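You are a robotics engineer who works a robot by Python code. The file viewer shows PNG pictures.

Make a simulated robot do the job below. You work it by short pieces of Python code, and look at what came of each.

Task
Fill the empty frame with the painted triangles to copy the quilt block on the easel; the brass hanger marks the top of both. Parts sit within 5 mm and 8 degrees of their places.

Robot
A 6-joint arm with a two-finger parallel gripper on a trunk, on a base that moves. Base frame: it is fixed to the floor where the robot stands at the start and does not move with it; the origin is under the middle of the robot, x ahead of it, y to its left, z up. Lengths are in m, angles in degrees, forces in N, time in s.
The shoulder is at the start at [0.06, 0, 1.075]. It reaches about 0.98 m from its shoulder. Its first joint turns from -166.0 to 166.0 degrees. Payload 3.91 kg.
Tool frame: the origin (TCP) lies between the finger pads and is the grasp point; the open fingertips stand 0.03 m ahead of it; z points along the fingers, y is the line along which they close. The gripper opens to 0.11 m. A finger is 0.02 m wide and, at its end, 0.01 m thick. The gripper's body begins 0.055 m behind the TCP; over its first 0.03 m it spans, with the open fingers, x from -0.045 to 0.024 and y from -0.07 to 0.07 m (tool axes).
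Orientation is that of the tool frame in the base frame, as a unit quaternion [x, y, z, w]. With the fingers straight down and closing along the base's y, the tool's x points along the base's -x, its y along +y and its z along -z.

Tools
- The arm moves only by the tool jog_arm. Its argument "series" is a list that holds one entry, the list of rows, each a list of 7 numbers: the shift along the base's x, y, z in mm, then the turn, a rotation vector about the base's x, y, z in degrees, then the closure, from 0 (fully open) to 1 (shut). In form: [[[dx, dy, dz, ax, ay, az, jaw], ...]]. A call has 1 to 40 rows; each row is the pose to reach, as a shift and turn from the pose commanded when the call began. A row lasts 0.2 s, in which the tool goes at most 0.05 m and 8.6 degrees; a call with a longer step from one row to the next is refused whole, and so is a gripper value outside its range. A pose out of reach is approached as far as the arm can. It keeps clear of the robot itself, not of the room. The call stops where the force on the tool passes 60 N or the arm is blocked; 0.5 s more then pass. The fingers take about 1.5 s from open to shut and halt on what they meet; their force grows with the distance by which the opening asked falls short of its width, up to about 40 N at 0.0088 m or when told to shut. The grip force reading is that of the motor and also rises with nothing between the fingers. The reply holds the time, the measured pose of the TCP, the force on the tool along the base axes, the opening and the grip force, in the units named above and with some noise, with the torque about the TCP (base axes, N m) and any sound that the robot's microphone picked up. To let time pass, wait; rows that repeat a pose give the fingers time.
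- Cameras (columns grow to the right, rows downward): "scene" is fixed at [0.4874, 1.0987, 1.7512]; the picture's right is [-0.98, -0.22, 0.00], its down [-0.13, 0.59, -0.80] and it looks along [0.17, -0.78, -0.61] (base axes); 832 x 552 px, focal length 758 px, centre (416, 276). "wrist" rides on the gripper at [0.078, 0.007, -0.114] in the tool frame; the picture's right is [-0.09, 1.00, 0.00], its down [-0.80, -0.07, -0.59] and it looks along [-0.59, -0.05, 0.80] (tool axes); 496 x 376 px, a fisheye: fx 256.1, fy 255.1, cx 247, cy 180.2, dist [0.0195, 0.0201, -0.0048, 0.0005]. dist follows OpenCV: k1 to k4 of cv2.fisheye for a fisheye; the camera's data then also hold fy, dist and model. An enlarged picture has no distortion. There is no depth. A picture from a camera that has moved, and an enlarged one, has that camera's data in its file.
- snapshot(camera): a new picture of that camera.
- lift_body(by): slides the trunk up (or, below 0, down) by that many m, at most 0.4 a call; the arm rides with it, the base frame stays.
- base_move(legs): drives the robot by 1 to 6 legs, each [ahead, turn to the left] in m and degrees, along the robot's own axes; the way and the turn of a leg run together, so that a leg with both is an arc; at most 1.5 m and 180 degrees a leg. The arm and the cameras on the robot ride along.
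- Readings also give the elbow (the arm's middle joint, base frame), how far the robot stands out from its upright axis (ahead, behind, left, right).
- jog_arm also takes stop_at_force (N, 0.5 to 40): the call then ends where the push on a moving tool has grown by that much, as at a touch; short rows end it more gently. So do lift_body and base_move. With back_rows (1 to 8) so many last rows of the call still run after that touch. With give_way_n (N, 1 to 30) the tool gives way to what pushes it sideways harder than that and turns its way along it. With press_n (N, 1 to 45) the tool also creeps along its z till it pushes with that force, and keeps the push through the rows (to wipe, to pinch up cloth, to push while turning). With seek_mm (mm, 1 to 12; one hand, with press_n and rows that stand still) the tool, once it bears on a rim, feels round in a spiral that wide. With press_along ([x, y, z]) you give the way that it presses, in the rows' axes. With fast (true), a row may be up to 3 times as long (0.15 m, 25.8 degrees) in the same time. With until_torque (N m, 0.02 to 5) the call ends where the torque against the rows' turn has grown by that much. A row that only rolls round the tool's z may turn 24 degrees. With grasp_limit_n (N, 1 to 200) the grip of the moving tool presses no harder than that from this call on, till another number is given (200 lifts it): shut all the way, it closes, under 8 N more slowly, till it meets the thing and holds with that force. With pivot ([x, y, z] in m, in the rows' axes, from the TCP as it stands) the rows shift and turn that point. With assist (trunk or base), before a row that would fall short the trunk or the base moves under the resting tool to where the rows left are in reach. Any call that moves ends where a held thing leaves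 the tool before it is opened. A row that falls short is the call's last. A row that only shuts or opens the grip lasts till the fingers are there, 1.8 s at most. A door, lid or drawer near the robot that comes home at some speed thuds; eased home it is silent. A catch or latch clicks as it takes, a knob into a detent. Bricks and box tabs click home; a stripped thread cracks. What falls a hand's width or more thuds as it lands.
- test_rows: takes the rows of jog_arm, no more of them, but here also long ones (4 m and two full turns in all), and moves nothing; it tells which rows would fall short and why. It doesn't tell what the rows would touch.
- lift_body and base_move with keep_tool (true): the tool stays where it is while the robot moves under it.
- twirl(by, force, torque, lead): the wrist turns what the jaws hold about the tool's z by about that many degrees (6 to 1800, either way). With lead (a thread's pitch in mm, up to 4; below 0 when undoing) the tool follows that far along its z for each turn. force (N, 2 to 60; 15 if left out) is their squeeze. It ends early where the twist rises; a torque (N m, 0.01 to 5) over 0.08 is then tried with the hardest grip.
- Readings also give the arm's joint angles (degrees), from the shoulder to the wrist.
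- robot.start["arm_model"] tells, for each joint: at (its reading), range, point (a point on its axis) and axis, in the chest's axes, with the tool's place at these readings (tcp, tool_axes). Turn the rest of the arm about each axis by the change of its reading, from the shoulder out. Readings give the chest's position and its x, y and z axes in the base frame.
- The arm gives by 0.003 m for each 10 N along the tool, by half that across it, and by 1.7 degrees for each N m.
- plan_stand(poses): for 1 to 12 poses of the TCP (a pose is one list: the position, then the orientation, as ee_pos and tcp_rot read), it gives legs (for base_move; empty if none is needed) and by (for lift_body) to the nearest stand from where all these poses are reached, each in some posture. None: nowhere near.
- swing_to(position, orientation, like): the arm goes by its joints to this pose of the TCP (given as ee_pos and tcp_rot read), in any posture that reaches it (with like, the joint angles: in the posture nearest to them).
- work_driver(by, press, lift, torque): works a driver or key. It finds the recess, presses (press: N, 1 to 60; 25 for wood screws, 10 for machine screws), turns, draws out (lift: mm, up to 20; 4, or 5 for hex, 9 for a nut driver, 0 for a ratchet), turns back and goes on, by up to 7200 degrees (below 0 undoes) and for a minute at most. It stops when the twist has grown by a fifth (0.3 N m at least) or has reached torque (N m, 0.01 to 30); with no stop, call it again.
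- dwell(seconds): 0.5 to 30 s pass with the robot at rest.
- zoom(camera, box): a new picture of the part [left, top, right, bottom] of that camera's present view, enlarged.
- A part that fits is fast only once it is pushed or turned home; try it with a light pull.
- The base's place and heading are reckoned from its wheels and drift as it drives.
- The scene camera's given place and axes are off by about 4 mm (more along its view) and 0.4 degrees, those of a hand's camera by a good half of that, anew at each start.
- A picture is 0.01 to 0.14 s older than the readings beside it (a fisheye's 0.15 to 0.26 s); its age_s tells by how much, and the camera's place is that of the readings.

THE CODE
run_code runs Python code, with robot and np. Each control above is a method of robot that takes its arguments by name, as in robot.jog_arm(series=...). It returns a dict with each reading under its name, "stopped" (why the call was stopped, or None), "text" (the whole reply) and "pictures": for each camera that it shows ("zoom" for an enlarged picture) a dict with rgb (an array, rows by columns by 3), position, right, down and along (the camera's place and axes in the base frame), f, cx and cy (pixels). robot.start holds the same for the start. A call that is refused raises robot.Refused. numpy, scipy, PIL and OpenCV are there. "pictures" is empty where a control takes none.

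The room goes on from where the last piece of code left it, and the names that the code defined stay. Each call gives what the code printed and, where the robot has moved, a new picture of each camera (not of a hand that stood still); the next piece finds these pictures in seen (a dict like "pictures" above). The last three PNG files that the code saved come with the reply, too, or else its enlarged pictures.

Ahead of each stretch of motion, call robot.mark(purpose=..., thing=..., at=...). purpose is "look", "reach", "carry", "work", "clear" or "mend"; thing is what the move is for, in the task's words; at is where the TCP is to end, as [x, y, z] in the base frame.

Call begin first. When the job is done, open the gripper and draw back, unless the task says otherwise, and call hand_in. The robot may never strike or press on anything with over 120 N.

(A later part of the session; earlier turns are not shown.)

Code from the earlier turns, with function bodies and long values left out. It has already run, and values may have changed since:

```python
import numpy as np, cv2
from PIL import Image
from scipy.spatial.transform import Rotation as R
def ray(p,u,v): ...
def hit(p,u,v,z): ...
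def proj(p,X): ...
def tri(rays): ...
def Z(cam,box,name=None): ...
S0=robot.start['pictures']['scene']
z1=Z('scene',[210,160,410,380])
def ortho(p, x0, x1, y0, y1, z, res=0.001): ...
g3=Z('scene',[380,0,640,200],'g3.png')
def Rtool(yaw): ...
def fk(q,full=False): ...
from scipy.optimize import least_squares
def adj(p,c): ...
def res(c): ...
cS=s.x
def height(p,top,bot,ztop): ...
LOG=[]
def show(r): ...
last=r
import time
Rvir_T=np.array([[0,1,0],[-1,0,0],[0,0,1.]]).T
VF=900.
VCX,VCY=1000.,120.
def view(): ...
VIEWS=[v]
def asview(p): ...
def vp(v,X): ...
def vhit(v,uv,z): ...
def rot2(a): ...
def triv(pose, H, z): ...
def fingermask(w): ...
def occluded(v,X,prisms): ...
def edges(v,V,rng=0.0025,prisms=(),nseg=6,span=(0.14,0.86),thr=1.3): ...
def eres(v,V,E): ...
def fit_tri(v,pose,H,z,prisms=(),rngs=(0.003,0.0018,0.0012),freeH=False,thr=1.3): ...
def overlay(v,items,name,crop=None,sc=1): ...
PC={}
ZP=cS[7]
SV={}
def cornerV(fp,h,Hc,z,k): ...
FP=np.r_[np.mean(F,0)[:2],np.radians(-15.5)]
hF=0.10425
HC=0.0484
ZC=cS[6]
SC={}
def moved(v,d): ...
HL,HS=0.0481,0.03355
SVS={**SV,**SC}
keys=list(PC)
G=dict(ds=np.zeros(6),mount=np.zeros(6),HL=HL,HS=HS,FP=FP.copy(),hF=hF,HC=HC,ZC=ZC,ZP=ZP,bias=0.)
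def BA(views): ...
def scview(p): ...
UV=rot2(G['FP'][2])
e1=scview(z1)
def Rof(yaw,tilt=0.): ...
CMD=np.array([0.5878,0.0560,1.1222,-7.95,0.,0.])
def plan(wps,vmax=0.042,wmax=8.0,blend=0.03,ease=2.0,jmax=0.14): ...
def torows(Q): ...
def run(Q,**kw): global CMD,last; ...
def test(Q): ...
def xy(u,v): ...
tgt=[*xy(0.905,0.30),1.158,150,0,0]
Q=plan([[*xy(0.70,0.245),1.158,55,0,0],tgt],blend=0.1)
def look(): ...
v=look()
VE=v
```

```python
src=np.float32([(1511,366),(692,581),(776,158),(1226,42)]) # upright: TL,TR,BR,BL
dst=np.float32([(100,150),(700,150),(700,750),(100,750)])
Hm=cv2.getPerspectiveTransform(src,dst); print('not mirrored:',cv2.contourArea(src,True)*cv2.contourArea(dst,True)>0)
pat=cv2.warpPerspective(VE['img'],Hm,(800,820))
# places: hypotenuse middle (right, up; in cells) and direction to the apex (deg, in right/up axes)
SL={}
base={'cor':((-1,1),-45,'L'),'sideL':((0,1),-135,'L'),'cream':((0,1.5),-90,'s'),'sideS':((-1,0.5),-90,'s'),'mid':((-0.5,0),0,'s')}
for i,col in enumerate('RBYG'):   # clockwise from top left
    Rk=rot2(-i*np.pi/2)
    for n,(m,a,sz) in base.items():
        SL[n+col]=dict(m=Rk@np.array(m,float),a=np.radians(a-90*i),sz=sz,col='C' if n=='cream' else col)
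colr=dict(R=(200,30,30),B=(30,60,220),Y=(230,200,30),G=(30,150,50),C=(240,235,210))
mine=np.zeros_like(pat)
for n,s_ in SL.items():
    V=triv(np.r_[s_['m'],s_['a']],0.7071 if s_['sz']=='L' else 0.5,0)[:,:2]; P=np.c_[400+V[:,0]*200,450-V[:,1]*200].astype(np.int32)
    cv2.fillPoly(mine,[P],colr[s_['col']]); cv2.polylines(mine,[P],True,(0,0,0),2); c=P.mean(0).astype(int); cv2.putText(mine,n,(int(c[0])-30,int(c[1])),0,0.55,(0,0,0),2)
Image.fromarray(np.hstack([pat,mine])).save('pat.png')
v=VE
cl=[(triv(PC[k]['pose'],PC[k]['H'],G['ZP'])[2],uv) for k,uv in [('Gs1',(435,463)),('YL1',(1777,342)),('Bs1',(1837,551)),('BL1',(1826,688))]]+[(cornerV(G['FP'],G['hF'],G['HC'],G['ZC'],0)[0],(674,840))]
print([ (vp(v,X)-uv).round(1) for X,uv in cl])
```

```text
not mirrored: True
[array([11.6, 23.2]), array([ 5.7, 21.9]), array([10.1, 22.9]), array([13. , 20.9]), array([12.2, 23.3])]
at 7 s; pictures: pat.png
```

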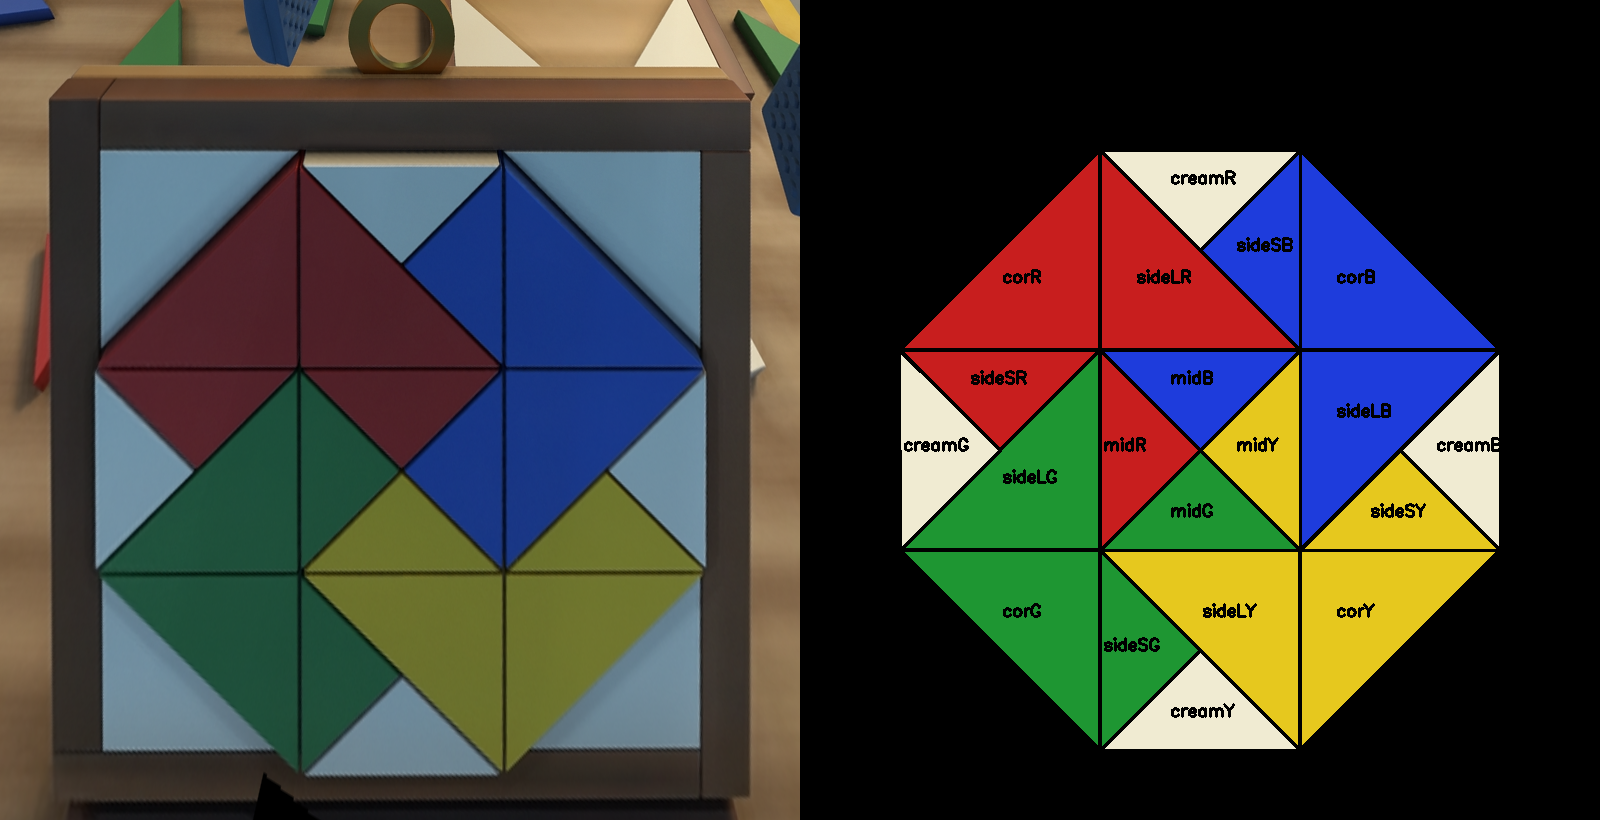

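```python
base['mid']=((0,0.5),-90,'s')
for i,col in enumerate('RBYG'):
    Rk=rot2(-i*np.pi/2)
    for n,(m,a,sz) in base.items():
        SL[n+col]=dict(m=Rk@np.array(m,float),a=np.radians(a-90*i),sz=sz,col='C' if n=='cream' else col)
mine=np.zeros_like(pat)
for n,s_ in SL.items():
    V=triv(np.r_[s_['m'],s_['a']],0.7071 if s_['sz']=='L' else 0.5,0)[:,:2]; P=np.c_[400+V[:,0]*200,450-V[:,1]*200].astype(np.int32)
    cv2.fillPoly(mine,[P],colr[s_['col']]); cv2.polylines(mine,[P],True,(0,0,0),2); c=P.mean(0).astype(int); cv2.putText(mine,n,(int(c[0])-30,int(c[1])),0,0.55,(0,0,0),2)
    print(n,s_['col'],pat[c[1]+15,c[0]],end='; ')
Image.fromarray(np.hstack([pat,mine])).resize((1000,512)).save('pat.png')
v=VE
s=least_squares(lambda d:np.concatenate([vp(moved(v,d),X)-uv for X,uv in cl]),np.zeros(6)); print('\n',np.degrees(s.x[:3]),s.x[3:],s.fun.round(1))
v.update(moved(v,s.x)); v.pop('ok',None)
m=(v['valid']&~fingermask(v['w'])).astype(np.uint8)
cv2.fillPoly(m,[np.int32([(740,110),(1250,0),(1645,400),(1635,460),(1245,560),(1240,740),(1050,740),(1050,612),(630,720),(595,670)])],0); v['ok']=m>0
it=[]; v['obs']={}
for k,pc in PC.items():
    V=triv(pc['pose'],pc['H'],G['ZP']); E=edges(v,V,0.002)
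    if len(E)>=4: v['obs'][k]=E; it.append((V,E)); print(k,len(E),eres(v,V,E).round(1))
for k in range(4):
    V=cornerV(G['FP'],G['hF'],G['HC'],G['ZC'],k); E=edges(v,V,0.002); v['obs'][k]=E; it.append((V,E)); print(k,eres(v,V,E).round(1))
VIEWS=[VIEWS[0],VE]; BA(VIEWS)
overlay(v,it,'v.png',sc=0.7)
```

```text
corR R [79 33 42]; sideLR R [75 32 39]; creamR C [100 134 153]; sideSR R [84 35 42]; midR R [78 32 39]; corB B [ 23  52 131]; sideLB B [ 25  54 134]; creamB C [110 142 160]; sideSB B [ 21  51 130]; midB B [ 23  55 133]; corY Y [111 116  45]; sideLY Y [106 113  44]; creamY C [110 136 150]; sideSY Y [111 118  47]; midY Y [106 114  44]; corG G [31 80 58]; sideLG G [30 80 60]; creamG C [113 145 165]; sideSG G [31 79 59]; midG G [28 78 58]; 
 [0.01434843 0.58754224 0.21239281] [-0.0076864   0.00266197 -0.00350205] [-1.4 -0.4 -1.5  1.   0.1  1.4  1.5 -1.5  1.3 -0.4]
Gs1 18 [-0.7 -0.8 -0.8 -0.8 -0.8 -0.8 -0.1 -0.1 -0.1 -0.2 -0.2  0.4  0.5  0.6
  0.6  0.6  0.6  0.6]
Gs2 8 [-1.3 -1.4 -1.5 -1.6  1.5  1.4  1.4  1.2]
GL1 6 [1.  1.1 0.9 1.  0.9 1. ]
GL2 8 [ 0.9  0.8  0.7 -1.3 -1.3 -1.3 -1.4 -1.4]
Ys1 16 [-0.1 -0.2 -0.2 -0.2 -0.3 -0.3 -0.4 -0.4 -0.4 -0.4 -0.5  0.8  0.8  0.8
  0.8  0.8]
BL1 18 [ 0.2  0.2  0.1  0.  -0.1 -0.2 -0.  -0.  -0.1 -0.2 -0.2 -0.3  0.2  0.1
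 -0.   0.   0.  -0.1]
Bs1 18 [ 0.6  0.6  0.5  0.5  0.5  0.4  0.   0.   0.1  0.2  0.2  0.2 -1.1 -1.1
 -1.2 -1.2 -1.3 -1.3]
YL1 18 [-1.  -1.  -1.1 -1.2 -1.3 -1.3  2.2  2.1  2.   1.9  1.8  1.7 -0.4 -0.5
 -0.6 -0.5 -0.5 -0.5]
YL2 4 [-0.9  2.4  2.2  2.1]
0 [-0.4 -0.4 -0.5 -0.5 -0.6 -0.6  1.   1.   1.   1.   1.   1. ]
1 []
2 [ 0.  -0.1 -0.8 -0.8 -0.8]
3 [0.6 0.6 0.6 0.6 0.6]
view 0 rot [-0.06  0.25 -0.02] t [ 1.9  5.1 -0.7]
view 1 rot [-0.16  0.18 -0.13] t [1.9 5.1 1.1]
rms 0.93 {'ds': array([ 3.16, -2.53,  4.45,  0.78, -6.75,  4.33]), 'mount': array([-1.59,  3.15, -1.06,  1.83,  4.9 ,  0.21]), 'HL': np.float64(47.54), 'HS': np.float64(33.21), 'FP': array([ 720.16,  235.79, -266.29]), 'hF': np.float64(103.87), 'HC': np.float64(48.33), 'ZC': np.float64(828.25), 'ZP': np.float64(823.19), 'bias': np.float64(66.76)}
at 7 s; pictures: pat.png, v.png
```

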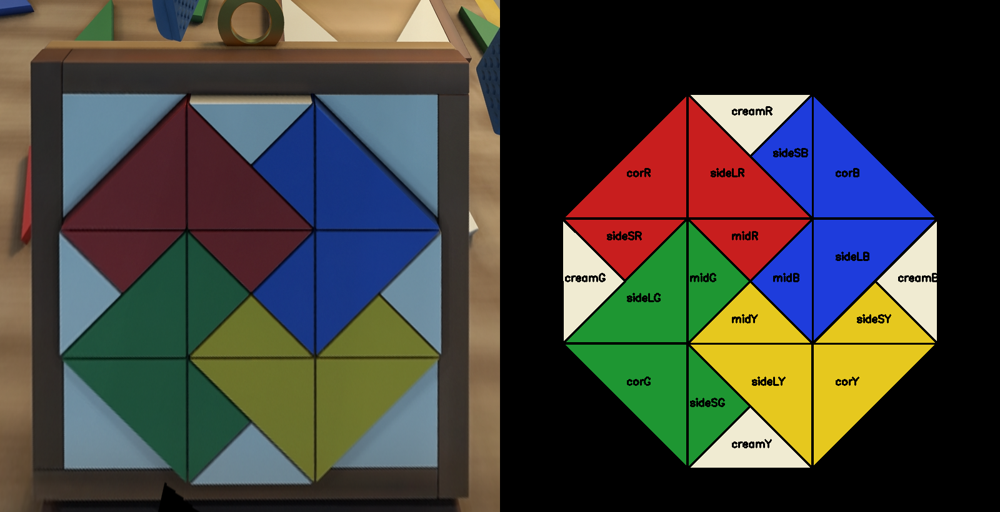

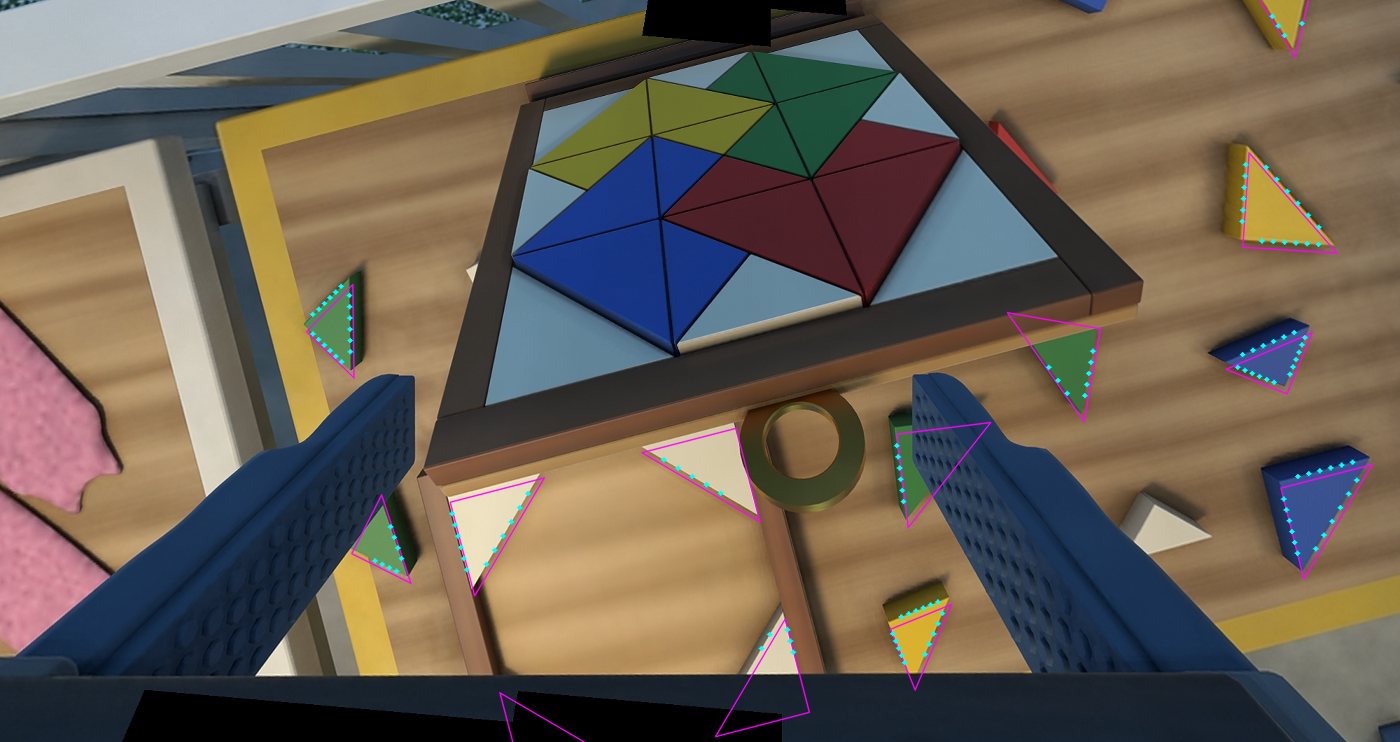

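```python
for v in VIEWS:
    rd=v['read']; Rt=R.from_quat(rd['tcp_rot']).as_matrix(); print('given cam in tool',(Rt.T@(v['t0']-rd['ee_pos'])).round(4),'fitted',(Rt.T@(v['t']-rd['ee_pos'])).round(4))
fz=scview(robot.zoom(camera='scene',box=[220,120,340,200])['pictures']['zoom'])
Image.fromarray(cv2.resize(fz['img'],None,fx=2,fy=2,interpolation=cv2.INTER_CUBIC)).save('f1.png')
im=np.hstack([VE['img'][500:700,500:640],VE['img'][500:700,1260:1400]]); im=np.clip(im*1.6,0,255).astype(np.uint8)
Image.fromarray(cv2.resize(im,None,fx=5,fy=5,interpolation=cv2.INTER_CUBIC)).save('f2.png')
def vray(v,uv):
    d=v['R']@np.array([(uv[0]-v['cx'])/v['f'],(uv[1]-v['cy'])/v['f'],1]); return v['t'],d/np.linalg.norm(d)
for uv in [(592.5,537),(592.5,659),(1304,536),(1304,660)]:
    o,d=vray(VE,uv); print(uv,[(vp(fz,o+d*D/(d@VE['R'][:,2]))*2+.5).round(0) for D in (0.139,0.144)])
```

```text
given cam in tool [ 0.0758  0.0086 -0.1117] fitted [ 0.0707  0.0105 -0.1123]
given cam in tool [ 0.0773  0.0054 -0.1142] fitted [ 0.0722  0.0072 -0.1131]
(592.5, 537) [array([501., 949.]), array([504., 999.])]
(592.5, 659) [array([ 601., 1002.]), array([ 607., 1055.])]
(1304, 536) [array([1204.,  613.]), array([1231.,  650.])]
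(1304, 660) [array([1306.,  662.]), array([1336.,  701.])]
at 7 s; pictures: f1.png, f2.png
```

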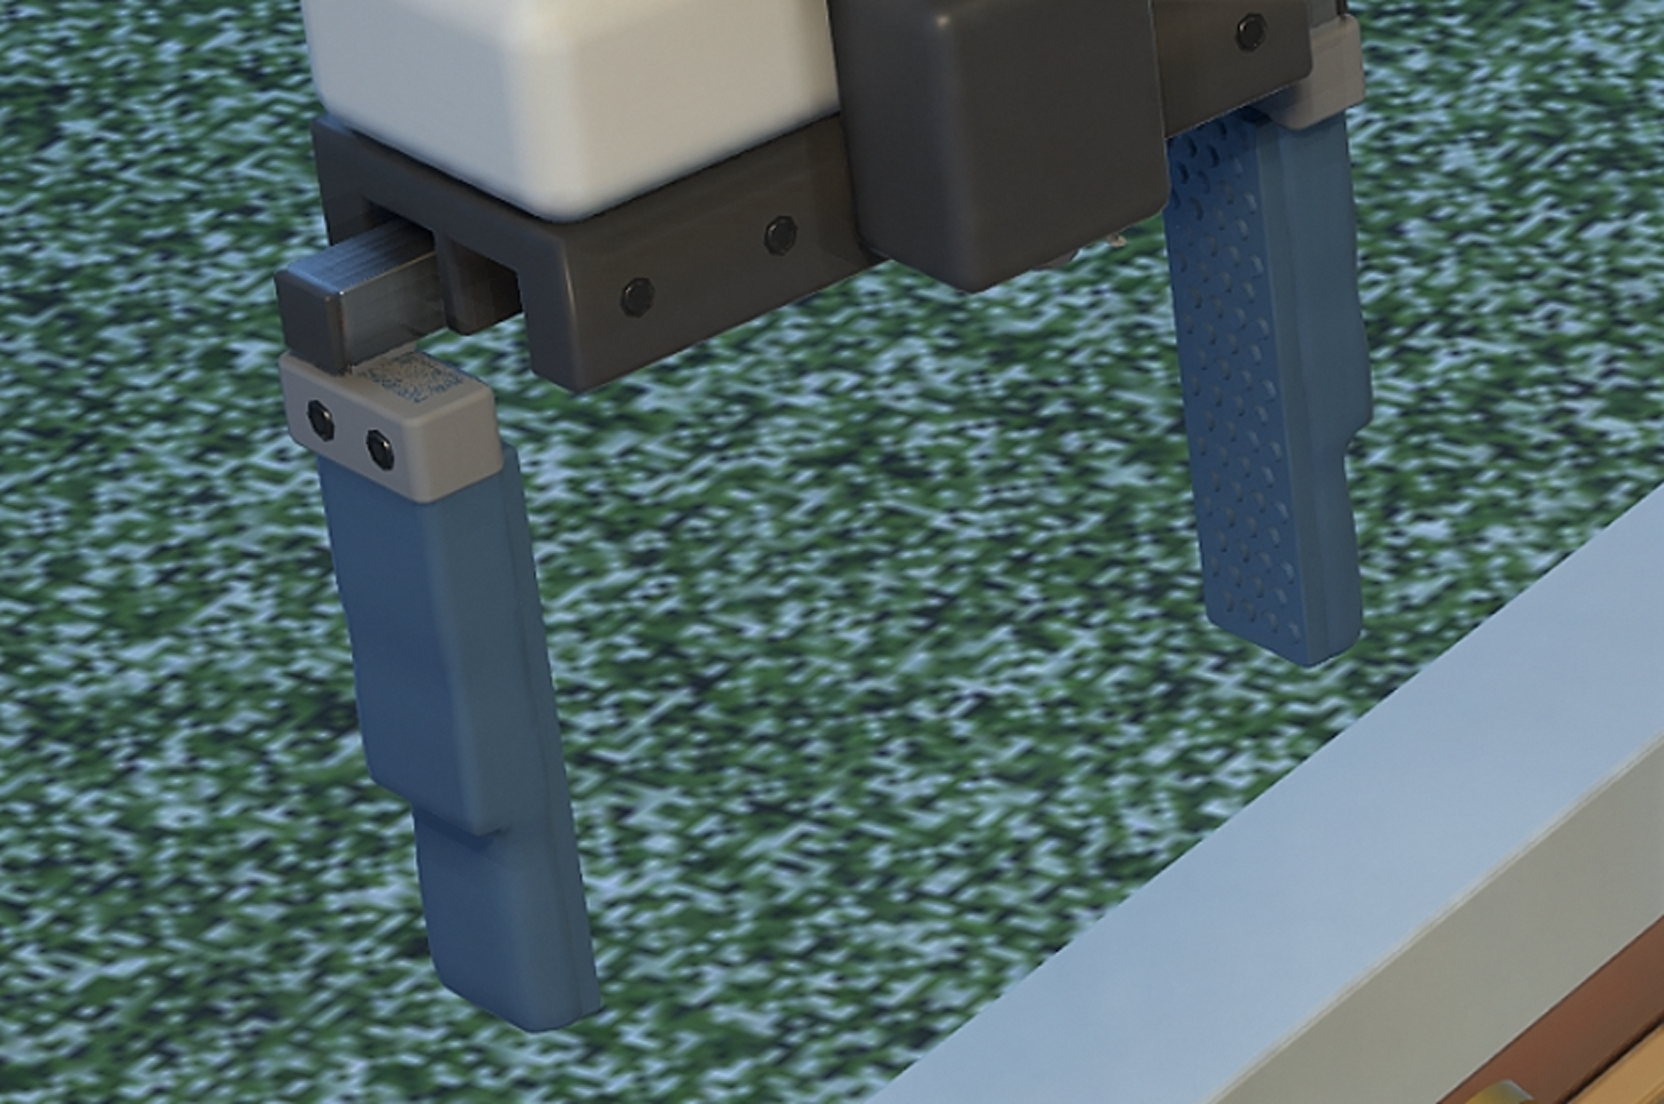

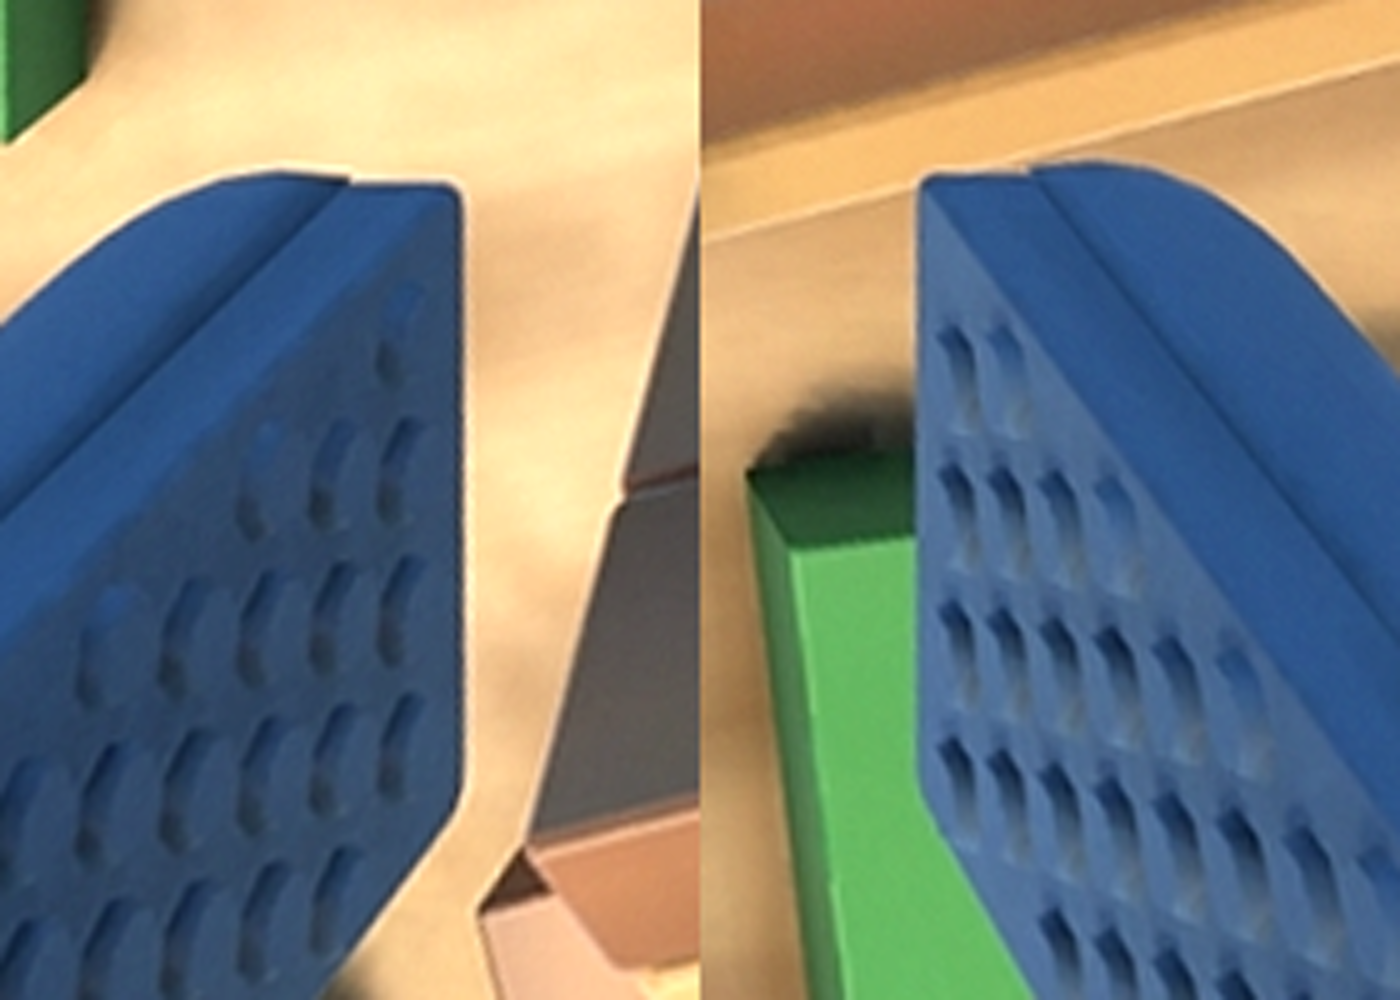

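```python
PF=np.array([(948.3-VCX)/VF,(598-VCY)/VF,1])*0.1392
UV3=np.eye(3); UV3[:2,:2]=rot2(G['FP'][2])
e1=scview(z1)
for nm,a_,b_ in [('topL front',(321,210),(604,670)),('topR front',(519,45),(1633,401)),('topL back',(335,219),(636,709))]:
    X,e=tri([vray(e1,a_),vray(VE,b_)]); print(nm,(X@UV3).round(3),np.round(e,4))
# railing: near lower/upper edges as lines
s0=scview(S0)
def plane_line(v1,p1,p2,v2,q):
    o,d1=vray(v1,p1);_,d2=vray(v1,p2); n=np.cross(d1,d2); o2,d=vray(v2,q); return (o2+d*((o-o2)@n)/(d@n))@UV3
print('rail top near edge',plane_line(e1,(0,430),(590,0),VE,(0,150)).round(3),plane_line(e1,(0,430),(590,0),VE,(400,36)).round(3))
print('fingertips',(VE['t']+VE['R']@PF).round(4),CMD, (VIEWS[0]['t']+VIEWS[0]['R']@PF).round(4))
wz=scview(robot.zoom(camera='scene',box=[200,0,420,146])['pictures']['zoom'])
P6=VE['t']+VE['R']@PF+[0,0,0.232]; az=np.radians(5.5); ax=np.array([-np.sin(az),np.cos(az),0]); al=np.array([np.cos(az),np.sin(az),0])
it=[(np.array([P6+s*0.04*ax+0.037*(np.cos(t)*al+np.sin(t)*np.array([0,0,1])) for t in np.linspace(0,6.28,30)]),None) for s in(1,-1)]
overlay(wz,it,'w.png')
g3v=scview(g3); Image.fromarray(seen['scene']['rgb']).crop((380,60,520,200)).resize((700,700)).save('p.png')
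for z in (0.85,0.9,0.95): print(z,(vhit(g3v,(248,236),z)@UV3).round(3),(vhit(e1,(0,430),z)@UV3).round(3))
```

```text
topL front [0.873 0.396 1.064] [0.0005 0.0005]
topR front [0.874 0.152 1.063] [0.0001 0.0001]
topL back [0.862 0.394 1.06 ] [0.0012 0.0012]
rail top near edge [1.058 0.656 0.919] [1.066 0.505 0.902]
fingertips [0.9518 0.0544 1.1311] [9.52073501e-01 5.08040141e-02 1.15800000e+00 1.50000000e+02
 0.00000000e+00 0.00000000e+00] [0.591  0.0587 1.096 ]
0.85 [ 1.122 -0.779  0.85 ] [1.122 0.491 0.85 ]
0.9 [ 1.07 -0.67  0.9 ] [1.071 0.529 0.9  ]
0.95 [ 1.019 -0.562  0.95 ] [1.019 0.567 0.95 ]
at 7 s; pictures: w.png, p.png
```

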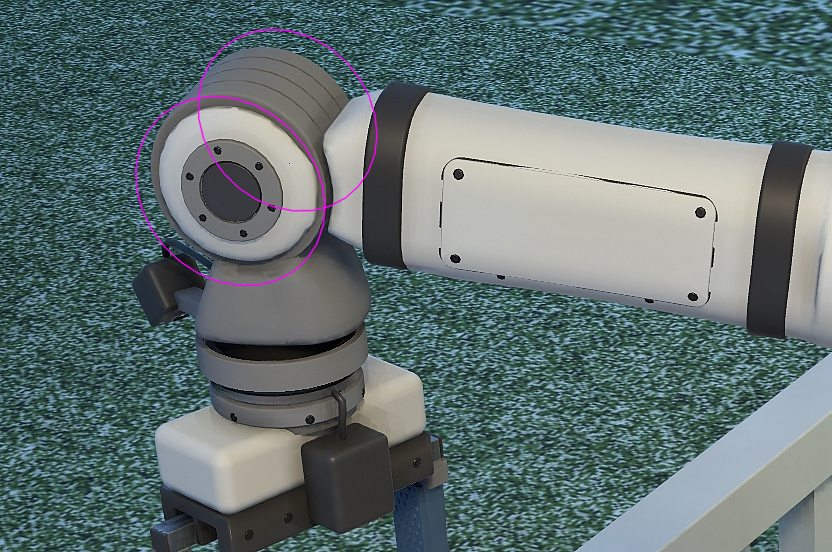

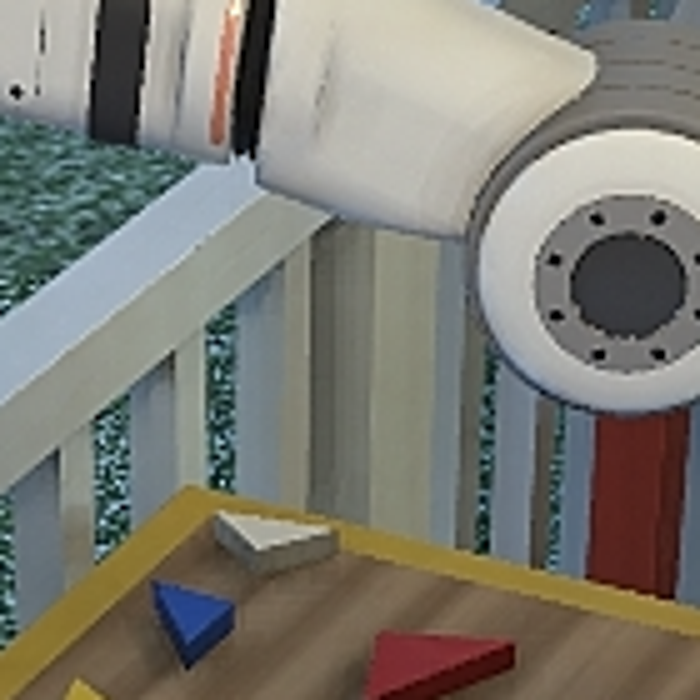

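```python
import itertools, random
CELL=(G['HL']-G['HS'])/(np.sqrt(.5)-.5); print('cell',CELL,'inset',(CELL/2-G['HS'])/2.414,'rim play',G['hF']-1.5*CELL,'corner hyp from centre',G['hF']*np.sqrt(2)-G['HC'],CELL*np.sqrt(2))
def slotpose(n,cell=None):
    s_=SL[n]; c=cell or CELL; H=G['HL'] if s_['sz']=='L' else G['HS']; Hn=c*(np.sqrt(.5) if s_['sz']=='L' else .5); d=(Hn-H)/(1+np.sqrt(2))
    m=s_['m']*c+d*np.array([np.cos(s_['a']),np.sin(s_['a'])]); a0=G['FP'][2]-np.pi/2
    return np.r_[G['FP'][:2]+rot2(a0)@m,s_['a']+a0]
def gpt(pose,H): return pose[:2]+H/2*np.array([np.cos(pose[2]),np.sin(pose[2])])
def boxpts(lo,hi,st=0.01): return np.array(list(itertools.product(*[np.linspace(a,b,max(2,int((b-a)/st)+1)) for a,b in zip(lo,hi)])))
HAND=np.vstack([boxpts([-.025,-.07,-.11],[.025,.07,-.052]),boxpts([-.047,-.022,-.11],[-.025,.022,-.055]),boxpts([.03,-.012,-.145],[.105,.026,-.10])])
tE=np.radians(29); eU=np.array([-np.sin(tE),0,np.cos(tE)]); eN=np.array([np.cos(tE),0,np.sin(tE)]); eO=np.array([0.874,0.274,1.064])
def sdbox(L,lo,hi): return np.linalg.norm(np.maximum(np.maximum(lo-L,L-np.array(hi)),0),axis=1)
def obst(P):
    W=P@UV3; L=(W-eO)@np.array([eU,[0,1,0],eN]).T
    return np.min([sdbox(L,[-.245,-.123,-.017],[0,.123,.005]),sdbox(L,[0,-.02,-.017],[.032,.02,-.01]),sdbox(W,[.82,.268,.8],[1,.282,.9]),sdbox(W,[.85,.268,.8],[.93,.282,1.03]),sdbox(W,[1.058,-2,0],[1.15,2,.915])],axis=0)
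def clearance(q,sh):
    Rt=Rof(q[3],q[4]).as_matrix(); p=np.array(q[:3]); d=obst(HAND@Rt.T+p).min()
    d=min(d,obst(p+np.outer(np.linspace(-.18,-.11,6),Rt[:,2])).min()-0.037,obst(p+np.array([[0,s*.055,z] for s in(1,-1) for z in(-.03,0,.03)])@Rt.T).min()-0.012)
    w=p-0.205*Rt[:,2]; dv=w-sh; D=np.linalg.norm(dv); h=dv/D; side=np.cross([0,0,1],h); side/=np.linalg.norm(side); up=np.cross(h,side)
    a=(0.402**2-0.372**2+D*D)/(2*D); el=sh+h*a+up*np.sqrt(max(0.402**2-a*a,0))
    d=min(d,obst(w+np.outer(np.linspace(0.1,0.9,25),el-w)).min()-0.038,obst(w+np.outer([-.014,.014],side)).min()-0.041)
    return d,D
SHA=np.array([0.2485,-0.0158,1.0755]); SHB=np.r_[xy(0.343,0.058),1.0755]
ZG=G['ZP']-0.005+0.027
for k,pc in PC.items():
    g=gpt(pc['pose'],pc['H']); a=np.degrees(pc['pose'][2])
    print(k,(g@UV3[:2,:2]).round(3),[np.round(clearance([*g,ZG,a+f,0],sh),3).tolist() for sh in(SHA,SHB) for f in(-90,90)])
g=gpt(PC['Cs1']['pose'],G['HS']); a=np.degrees(PC['Cs1']['pose'][2])
for f in(-90,90):
    print(f,[(t,np.round(clearance([*g,ZG,a+f,t],SHA)[0],3),np.round(clearance([*g,ZG,a+f,t],SHB)[0],3)) for t in(-20,-15,-10,10,15,20)])
```

```text
cell 0.06919266058173773 inset 0.0005743565843664523 rim play 7.706521637165786e-05 corner hyp from centre 0.09855901508292259 0.09785319901137175
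Gs1 [0.873 0.576] [[0.09, 0.82], [0.086, 0.82], [0.087, 0.741], [0.086, 0.741]]
Cs1 [0.877 0.457] [[0.003, 0.753], [0.0, 0.753], [0.006, 0.667], [0.0, 0.667]]
Gs2 [0.717 0.584] [[0.18, 0.714], [0.179, 0.714], [0.181, 0.646], [0.179, 0.646]]
GL1 [0.682 0.189] [[0.088, 0.46], [0.088, 0.46], [0.088, 0.364], [0.088, 0.364]]
GL2 [0.729 0.067] [[0.073, 0.486], [0.107, 0.486], [0.073, 0.387], [0.107, 0.387]]
Ys1 [0.557 0.229] [[0.201, 0.361], [0.201, 0.361], [0.201, 0.275], [0.201, 0.275]]
Ys2 [0.568 0.118] [[0.203, 0.332], [0.228, 0.332], [0.203, 0.234], [0.228, 0.234]]
Cs2 [0.584 0.037] [[0.245, 0.341], [0.245, 0.341], [0.245, 0.243], [0.245, 0.243]]
BL1 [ 0.578 -0.069] [[0.303, 0.355], [0.303, 0.355], [0.303, 0.268], [0.303, 0.268]]
RL1 [ 0.586 -0.197] [[0.388, 0.423], [0.365, 0.423], [0.388, 0.353], [0.365, 0.353]]
Cs3 [ 0.586 -0.305] [[0.4, 0.494], [0.4, 0.494], [0.4, 0.437], [0.4, 0.437]]
Rs1 [ 0.668 -0.292] [[0.316, 0.546], [0.316, 0.546], [0.316, 0.478], [0.316, 0.478]]
Bs1 [ 0.675 -0.071] [[0.234, 0.449], [0.218, 0.449], [0.234, 0.357], [0.218, 0.357]]
YL1 [ 0.779 -0.089] [[0.199, 0.554], [0.176, 0.554], [0.198, 0.461], [0.176, 0.461]]
RL2 [ 0.843 -0.277] [[0.141, 0.683], [0.141, 0.683], [0.141, 0.602], [0.141, 0.602]]
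Rs2 [0.855 0.078] [[0.018, 0.613], [0.016, 0.613], [0.018, 0.513], [0.016, 0.513]]
BL2 [ 0.974 -0.01 ] [[0.012, 0.733], [0.012, 0.733], [0.012, 0.635], [0.012, 0.635]]
YL2 [ 0.944 -0.138] [[0.06, 0.725], [0.034, 0.725], [0.06, 0.632], [0.034, 0.632]]
Bs2 [ 0.952 -0.269] [[0.038, 0.777], [0.038, 0.777], [0.038, 0.692], [0.038, 0.692]]
Cs4 [ 0.957 -0.349] [[0.051, 0.818], [0.03, 0.818], [0.051, 0.737], [0.03, 0.737]]
-90 [(-20, np.float64(0.05), np.float64(0.05)), (-15, np.float64(0.038), np.float64(0.039)), (-10, np.float64(0.026), np.float64(0.027)), (10, np.float64(-0.027), np.float64(-0.018)), (15, np.float64(-0.037), np.float64(-0.029)), (20, np.float64(-0.038), np.float64(-0.029))]
90 [(-20, np.float64(-0.038), np.float64(-0.029)), (-15, np.float64(-0.037), np.float64(-0.029)), (-10, np.float64(-0.027), np.float64(-0.018)), (10, np.float64(0.0), np.float64(0.0)), (15, np.float64(0.0), np.float64(0.0)), (20, np.float64(0.004), np.float64(0.004))]
at 7 s; pictures: none, as the robot has not moved
```

```python
names=list(SL)
NV={n:triv(np.r_[SL[n]['m'],SL[n]['a']],np.sqrt(.5) if SL[n]['sz']=='L' else .5,0)[:,:2] for n in names}
def onseg(p,a,b): return abs(np.linalg.norm(p-a)+np.linalg.norm(p-b)-np.linalg.norm(a-b))<1e-6
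def adjacent(n,m):
    return any(onseg((NV[x][i]+NV[x][i-1])/2+ (NV[x][i]-NV[x][i-1])*0.1,NV[y][j],NV[y][j-1]) for x,y in((n,m),(m,n)) for i in range(3) for j in range(3))
ADJ={n:[m for m in names if m!=n and adjacent(n,m)] for n in names}
GP={k:gpt(pc['pose'],pc['H']) for k,pc in PC.items()}; GS={n:gpt(slotpose(n),G['HL'] if SL[n]['sz']=='L' else G['HS']) for n in names}
AP={k:np.degrees(pc['pose'][2]) for k,pc in PC.items()}; AS={n:np.degrees(slotpose(n)[2]) for n in names}
azi=lambda p,sh:np.degrees(np.arctan2(p[1]-sh[1],p[0]-sh[0]))
from functools import lru_cache
@lru_cache(None)
def opts(k,n,st):
    sh=(SHA,SHB)[st]; o=[]
    for f in ((-90,) if k in('Cs1',) else (-90,90)):
        for w1_ in(-360,0,360):
            y1=AP[k]+f+w1_
            if abs(y1-azi(GP[k],sh))>160: continue
            for w2_ in(-720,-360,0,360,720):
                y2=AS[n]+f+w2_
                if abs(y2-azi(GS[n],sh))<=160: o.append((y1,y2,max(np.linalg.norm(GP[k]-GS[n])/0.042+2,abs(y1-y2)/8)))
    return o
DD={(k,n):np.linalg.norm(GP[k]-GS[n])/0.042+2 for k in PC for n in names}
def cost(seq,ret=False):
    pen=0; done=set(); lastA=max(i for i,(n,k) in enumerate(seq) if k in('Ys1','Ys2','Cs2','BL1'))
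    st=[(0,150.,[])]; prev=None
    for i,(n,k) in enumerate(seq):
        done.add(n)
        if i<19 and all(m in done for m in ADJ[n]): pen+=40
        if (i<4)!=(n[:3]=='cor'): pen+=30
        if i<=lastA and k in('Gs1','Bs2','Cs4','Cs1'): pen+=60
        if i==0 and k not in('GL1','GL2'): pen+=30
        if i==19 and n[:3]!='mid': pen+=10
        d=DD[(k,prev)] if prev else 10; new=[]
        for y1,y2,c in opts(k,n,int(i>lastA)):
            b=min(st,key=lambda s:s[0]+max(d,abs(s[1]-y1)/8)); new.append((b[0]+max(d,abs(b[1]-y1)/8)+c+0.002*(abs(b[1]-y1)+abs(y1-y2)),y2,b[2]+[(y1,y2)] if ret else None))
        if not new: return 1e6
        st=new; prev=n
    b=min(st,key=lambda s:s[0]); return (b,pen,lastA) if ret else b[0]+pen
seq0=[('corG','GL1'),('corY','YL1'),('corB','BL1'),('corR','RL1'),('sideSG','Gs2'),('creamY','Cs3'),('sideLY','YL2'),('sideSY','Ys1'),('creamB','Cs2'),('sideLB','BL2'),('midY','Ys2'),('sideSB','Bs2'),('creamR','Cs4'),('sideLR','RL2'),('sideSR','Rs1'),('creamG','Cs1'),('sideLG','GL2'),('midG','Gs1'),('midR','Rs2'),('midB','Bs1')]
print(cost(seq0)); best=(cost(seq0),seq0); random.seed(1); t0=time.time()
while time.time()-t0<40:
    cur=list(best[1]); cc=best[0]
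    for itn in range(12000):
        Tm=4*(1-itn/12000)+0.1; s_=list(cur)
        if random.random()<0.7: s_.insert(random.randrange(20),s_.pop(random.randrange(20)))
        else:
            i=random.randrange(20); j=random.choice([j for j in range(20) if j!=i and s_[j][1][:2]==s_[i][1][:2]]); s_[i],s_[j]=(s_[i][0],s_[j][1]),(s_[j][0],s_[i][1])
        c=cost(s_)
        if c<cc or random.random()<np.exp((cc-c)/Tm):
            cur,cc=s_,c
            if c<best[0]: best=(c,s_)
b,pen,lastA=cost(best[1],True); print(best[0],pen,lastA)
SEQ=[(n,k,y1,y2) for (n,k),(y1,y2) in zip(best[1],b[2])]
for s_ in SEQ: print(s_[0],s_[1],round(s_[2]),round(s_[3]))
```

```text
1000000.0
599.5154991722917 0 11
corG GL1 112 30
corB BL1 -60 30
corR RL2 49 -60
corY YL2 -43 -60
creamY Cs2 -104 -105
creamG Cs3 -98 -15
sideSG Gs2 -12 165
sideSY Ys1 127 75
sideSR Rs1 50 75
sideLG GL2 5 -60
sideLY YL1 -168 30
midY Ys2 -29 75
sideSB Bs1 83 -15
creamB Cs1 -47 -15
creamR Cs4 -6 75
sideLB BL2 81 -60
midB Bs2 -62 165
midG Gs1 151 -15
sideLR RL1 -3 30
midR Rs2 10 75
at 7 s; pictures: none, as the robot has not moved
```

```python
SH=SHA.copy(); TH=0.015; GRIP=0.005; OFFS=[]
RM=np.mean([Rof(*c).as_matrix().T@v['R'] for v,c in zip(VIEWS,[(-7.95,0),(150,0)])],0); U_,_,Vt=np.linalg.svd(RM); RM=U_@Vt
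print('mount',R.from_matrix(Rvir_T.T@RM).as_rotvec(degrees=True))
VIEWS[0]['cmd']=np.array([0.5878,0.0560,1.1222,-7.95,0,0])
tip=lambda v:v['t']+v['R']@PF
def yawof(v): x=-(v['R']@RM.T)[:,1]; return np.degrees(np.arctan2(x[0],-x[1]))
wrap=lambda a:(a+180)%360-180
def feat(q): a=np.radians(q[3]); return np.array([1,np.cos(a),np.sin(a),(q[0]-.7)*5,(q[1]-.1)*5])
def note_off(v):
    q=v['cmd']; OFFS.append((q.copy(),np.r_[tip(v)-(q[:3]+0.027*Rof(*q[3:5]).as_matrix()[:,2]),wrap(yawof(v)-q[3])]))
def offset(q):
    A=np.array([feat(c) for c,_ in OFFS]); Y=np.array([o for _,o in OFFS])
    return feat(q)@np.linalg.solve(A.T@A+np.diag([.01,.4,.4,.6,.6]),A.T@Y)
def cmd_for(tp,yaw,tilt,jaw):
    q=np.r_[tp-0.027*Rof(yaw,tilt).as_matrix()[:,2],yaw,tilt,jaw]; q[:4]-=offset(q); return q
for v in VIEWS: note_off(v)
print([o.round(4) for _,o in OFFS])
for pc in PC.values(): pc.update(z=G['ZP'],where='table',sig=0.0002)
def check(Q):
    c=np.array([clearance(q,SH) for q in Q]); j=np.array([azi(q,SH)-q[3] for q in Q])
    print('rows',len(Q),'min clearance',c[:,0].min().round(3),'reach',c[:,1].min().round(3),c[:,1].max().round(3),'roll',j.min().round(),j.max().round())
    return c[:,0].min()>0.008 and c[:,1].max()<0.765 and c[:,1].min()>0.3 and abs(j).max()<169
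jawfor=lambda w:1-w/0.11
def objects(skip=None):
    O={k:triv(pc['pose'],pc['H'],pc['z']) for k,pc in PC.items() if k!=skip and pc['where']!='hand'}
    O.update({k:cornerV(G['FP'],G['hF'],G['HC'],G['ZC'],k) for k in range(4)}); return O
n,k,y1,y2=SEQ[0]; pc=PC[k]
hov=cmd_for(np.r_[gpt(pc['pose'],pc['H']),pc['z']+0.02],y1,0,jawfor(pc['H']+0.018))
Q=plan([[*xy(0.76,0.235),1.15,140,0,0.1],[*hov[:2],0.98,y1+3,0,hov[5]],hov],blend=0.06)
if check(Q):
    robot.mark(purpose='reach',thing='large green triangle',at=[*map(float,hov[:2]),float(hov[2]-0.025)])
    r=run(Q); v=look(); Image.fromarray(v['img']).save('v.png')
```

```text
mount [-0.19548832  0.12877113 -0.15070882]
[array([ 0.0032,  0.0027,  0.0008, -0.1094]), array([-3.000e-04,  3.600e-03,  1.000e-04,  1.094e-01])]
rows 13 min clearance 0.032 reach 0.459 0.753 roll -144.0 -110.0
t 10.0 rows 13 stopped None err [ 0.5  1.2 -1.1] [0.16 0.03 0.22] F [0.8, -0.3, 1.0] w 0.0662 0.0 q [-9.9, 34.1, 0.0, 118.7, 0.5, 27.3, -111.0] chest z 1.0756
   ["joints allow a turn about the tool's z of: [280.0, -60.0]"]
at 10 s; pictures: scene, wrist, v.png
```

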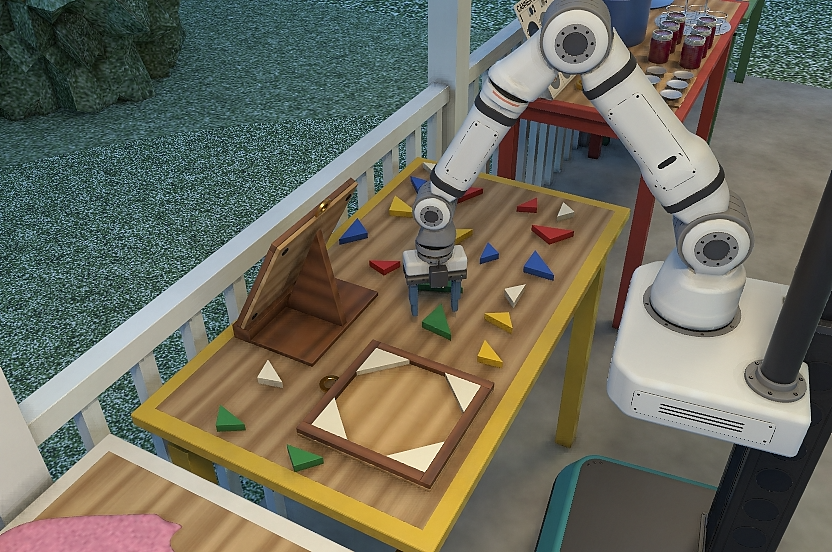

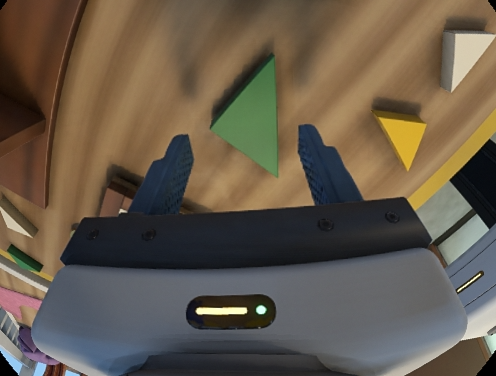

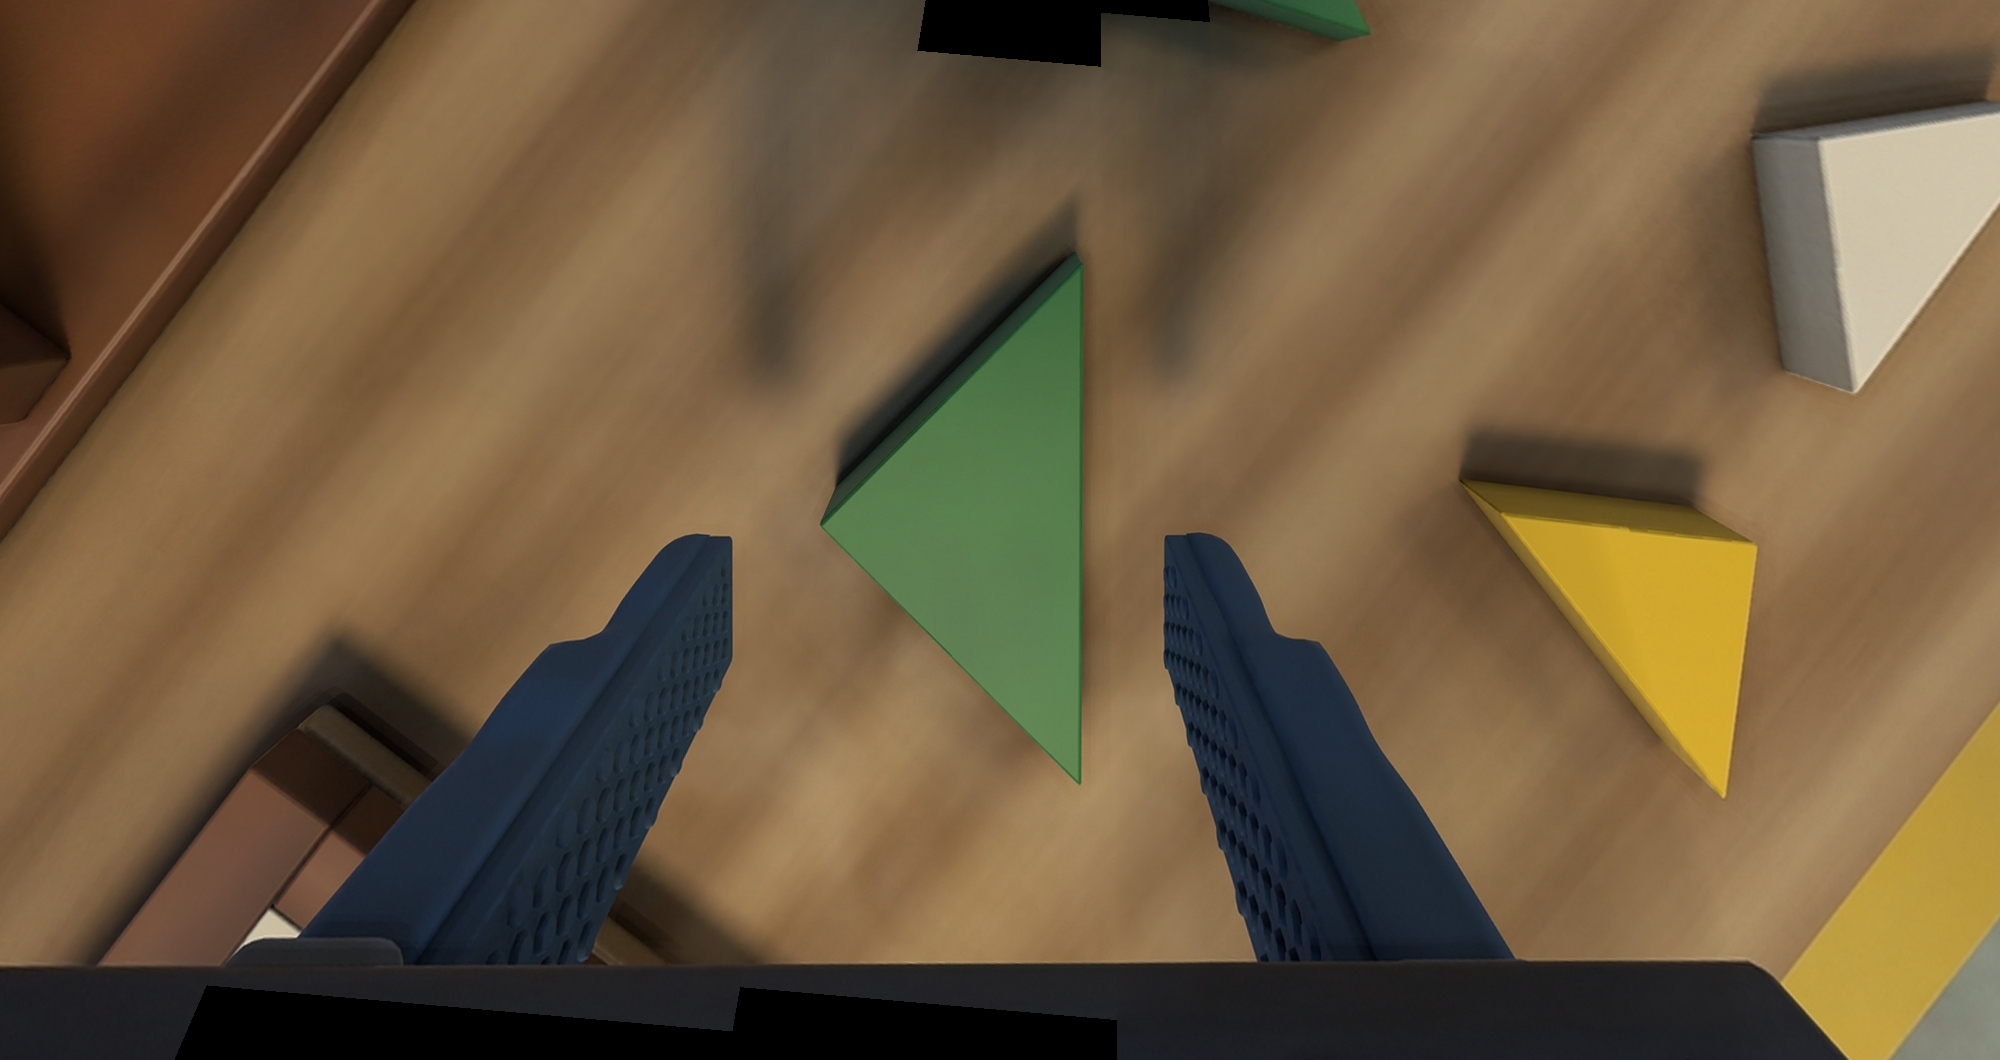

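```python
def predict(v):
    q=v['cmd']; o=offset(q); v['R']=Rof(q[3]+o[3],q[4]).as_matrix()@RM
    v['t']=q[:3]+0.027*Rof(*q[3:5]).as_matrix()[:,2]+o[:3]-v['R']@PF
def rimprisms():
    P=[]; h=G['hF']; o=h+0.0175
    for k in range(4):
        L=np.array([[h,-o],[o,-o],[o,o],[h,o]])@rot2(G['FP'][2]+k*np.pi/2).T+G['FP'][:2]; P.append((np.c_[L,np.full(4,G['ZC'])],G['ZC']-0.01))
    return P
def localize(v,held=None,rngs=(0.0035,0.002,0.0012),verbose=True,update=True,skip=None):
    predict(v); R0,t0=v['R'].copy(),v['t'].copy(); tp0=tip(v); d=np.zeros(6)
    O=objects(skip); O={k:V for k,V in O.items() if np.linalg.norm(V.mean(0)[:2]-t0[:2])<0.27}
    P0={k:PC[k]['pose'].copy() for k in O if k in PC}; dp={k:np.zeros(3) for k in P0}
    def cam(d):
        Rn=R.from_rotvec(d[:3]).as_matrix()@R0; return dict(R=Rn,t=tp0+d[3:6]-Rn@PF,f=VF,cx=VCX,cy=VCY)
    geo=lambda k,e: triv(P0[k]+e,PC[k]['H'],PC[k]['z']) if k in P0 else O[k]
    for rg in rngs:
        pr=[(geo(k,dp[k]),PC[k]['z']-TH) for k in P0]
        if held is not None: Vh=held@v['R'].T+v['t']; pr.append((Vh,Vh[0,2]-TH))
        obs={k:edges(v,geo(k,dp.get(k)),rg,pr) for k in O}; obs={k:E for k,E in obs.items() if len(E)>=3}; fk_=[k for k in obs if k in P0]
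        def f(x):
            u=cam(x); r=[x[:2]/np.radians(0.15),[x[2]/np.radians(0.5)],x[3:6]/[0.003,0.003,0.001]]
            for k,E in obs.items():
                e=x[6+3*fk_.index(k):][:3] if k in P0 else None
                if e is not None: r.append(e/(PC[k]['sig']*np.array([1,1,25])))
                w=eres(u,geo(k,e),E)/(rg*70); r.append(np.sign(w)*np.sqrt(np.log1p(w*w)))
            return np.concatenate(r)
        x=least_squares(f,np.r_[d,np.concatenate([dp[k] for k in fk_]) if fk_ else []],x_scale='jac').x; d=x[:6]
        for i,k in enumerate(fk_): dp[k]=x[6+3*i:9+3*i]
        v.update(cam(d))
    v['obs']=obs; v['items']=[(geo(k,dp.get(k)),E) for k,E in obs.items()]; v['moved']={k:P0[k]+dp[k] for k in fk_}
    if verbose:
        print('  pose vs predicted: rot',np.degrees(d[:3]).round(2),'tip mm',(d[3:]*1000).round(2))
        print('  ',' | '.join('%s n%d mean%.2f sd%.2f%s'%(k,len(E),np.median(eres(v,geo(k,dp.get(k)),E)),1.48*np.median(abs(eres(v,geo(k,dp.get(k)),E))),' d%s'%np.round(dp[k]*[1000,1000,57.3],2).tolist() if k in P0 else '') for k,E in obs.items()))
    if update:
        for k in fk_:
            cnt=np.bincount(obs[k][:,0].astype(int),minlength=3)
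            if (cnt>=2).sum()>=2 and cnt.sum()>=8: PC[k]['pose']=P0[k]+dp[k]; PC[k]['sig']=0.00012
    return d
v['w']=last['gripper_width']+0.0017; v.pop('ok',None)
d=localize(v); note_off(v); VIEWS.append(v)
for (V,E) in v['items']: print(eres(v,V,E).round(2))
print('tip',tip(v).round(4),'grasp point',gpt(pc['pose'],pc['H']).round(4),pc['z'],'yaw',yawof(v),np.degrees(pc['pose'][2])+90)
overlay(v,v['items'],'v.png',(700,50,2000,900))
```

```text
pose vs predicted: rot [ 0.03 -0.13  0.36] tip mm [-0.59  1.79  0.59]
   GL1 n18 mean-0.02 sd0.06 d[0.1, -0.16, 0.41] | Ys2 n11 mean0.04 sd0.12 d[-0.03, 0.1, 0.22] | Cs2 n4 mean-0.03 sd0.06 d[-0.07, 0.05, 0.11]
[-1.39 -1.4  -1.36 -1.35 -1.34 -1.32  0.07  0.04  0.   -0.02 -0.02 -0.04
  0.01 -0.01 -0.09 -0.01  0.04 -0.02]
[ 1.33  1.3   1.22  0.13 -0.03  0.28  0.01 -0.08 -0.    0.04 -0.03]
[ 0.03 -0.01 -0.05 -1.36]
tip [0.7072 0.0047 0.8438] grasp point [0.7079 0.0029] 0.823192562721813 yaw 112.59725712245077 112.6546610325679
at 10 s; pictures: v.png
```

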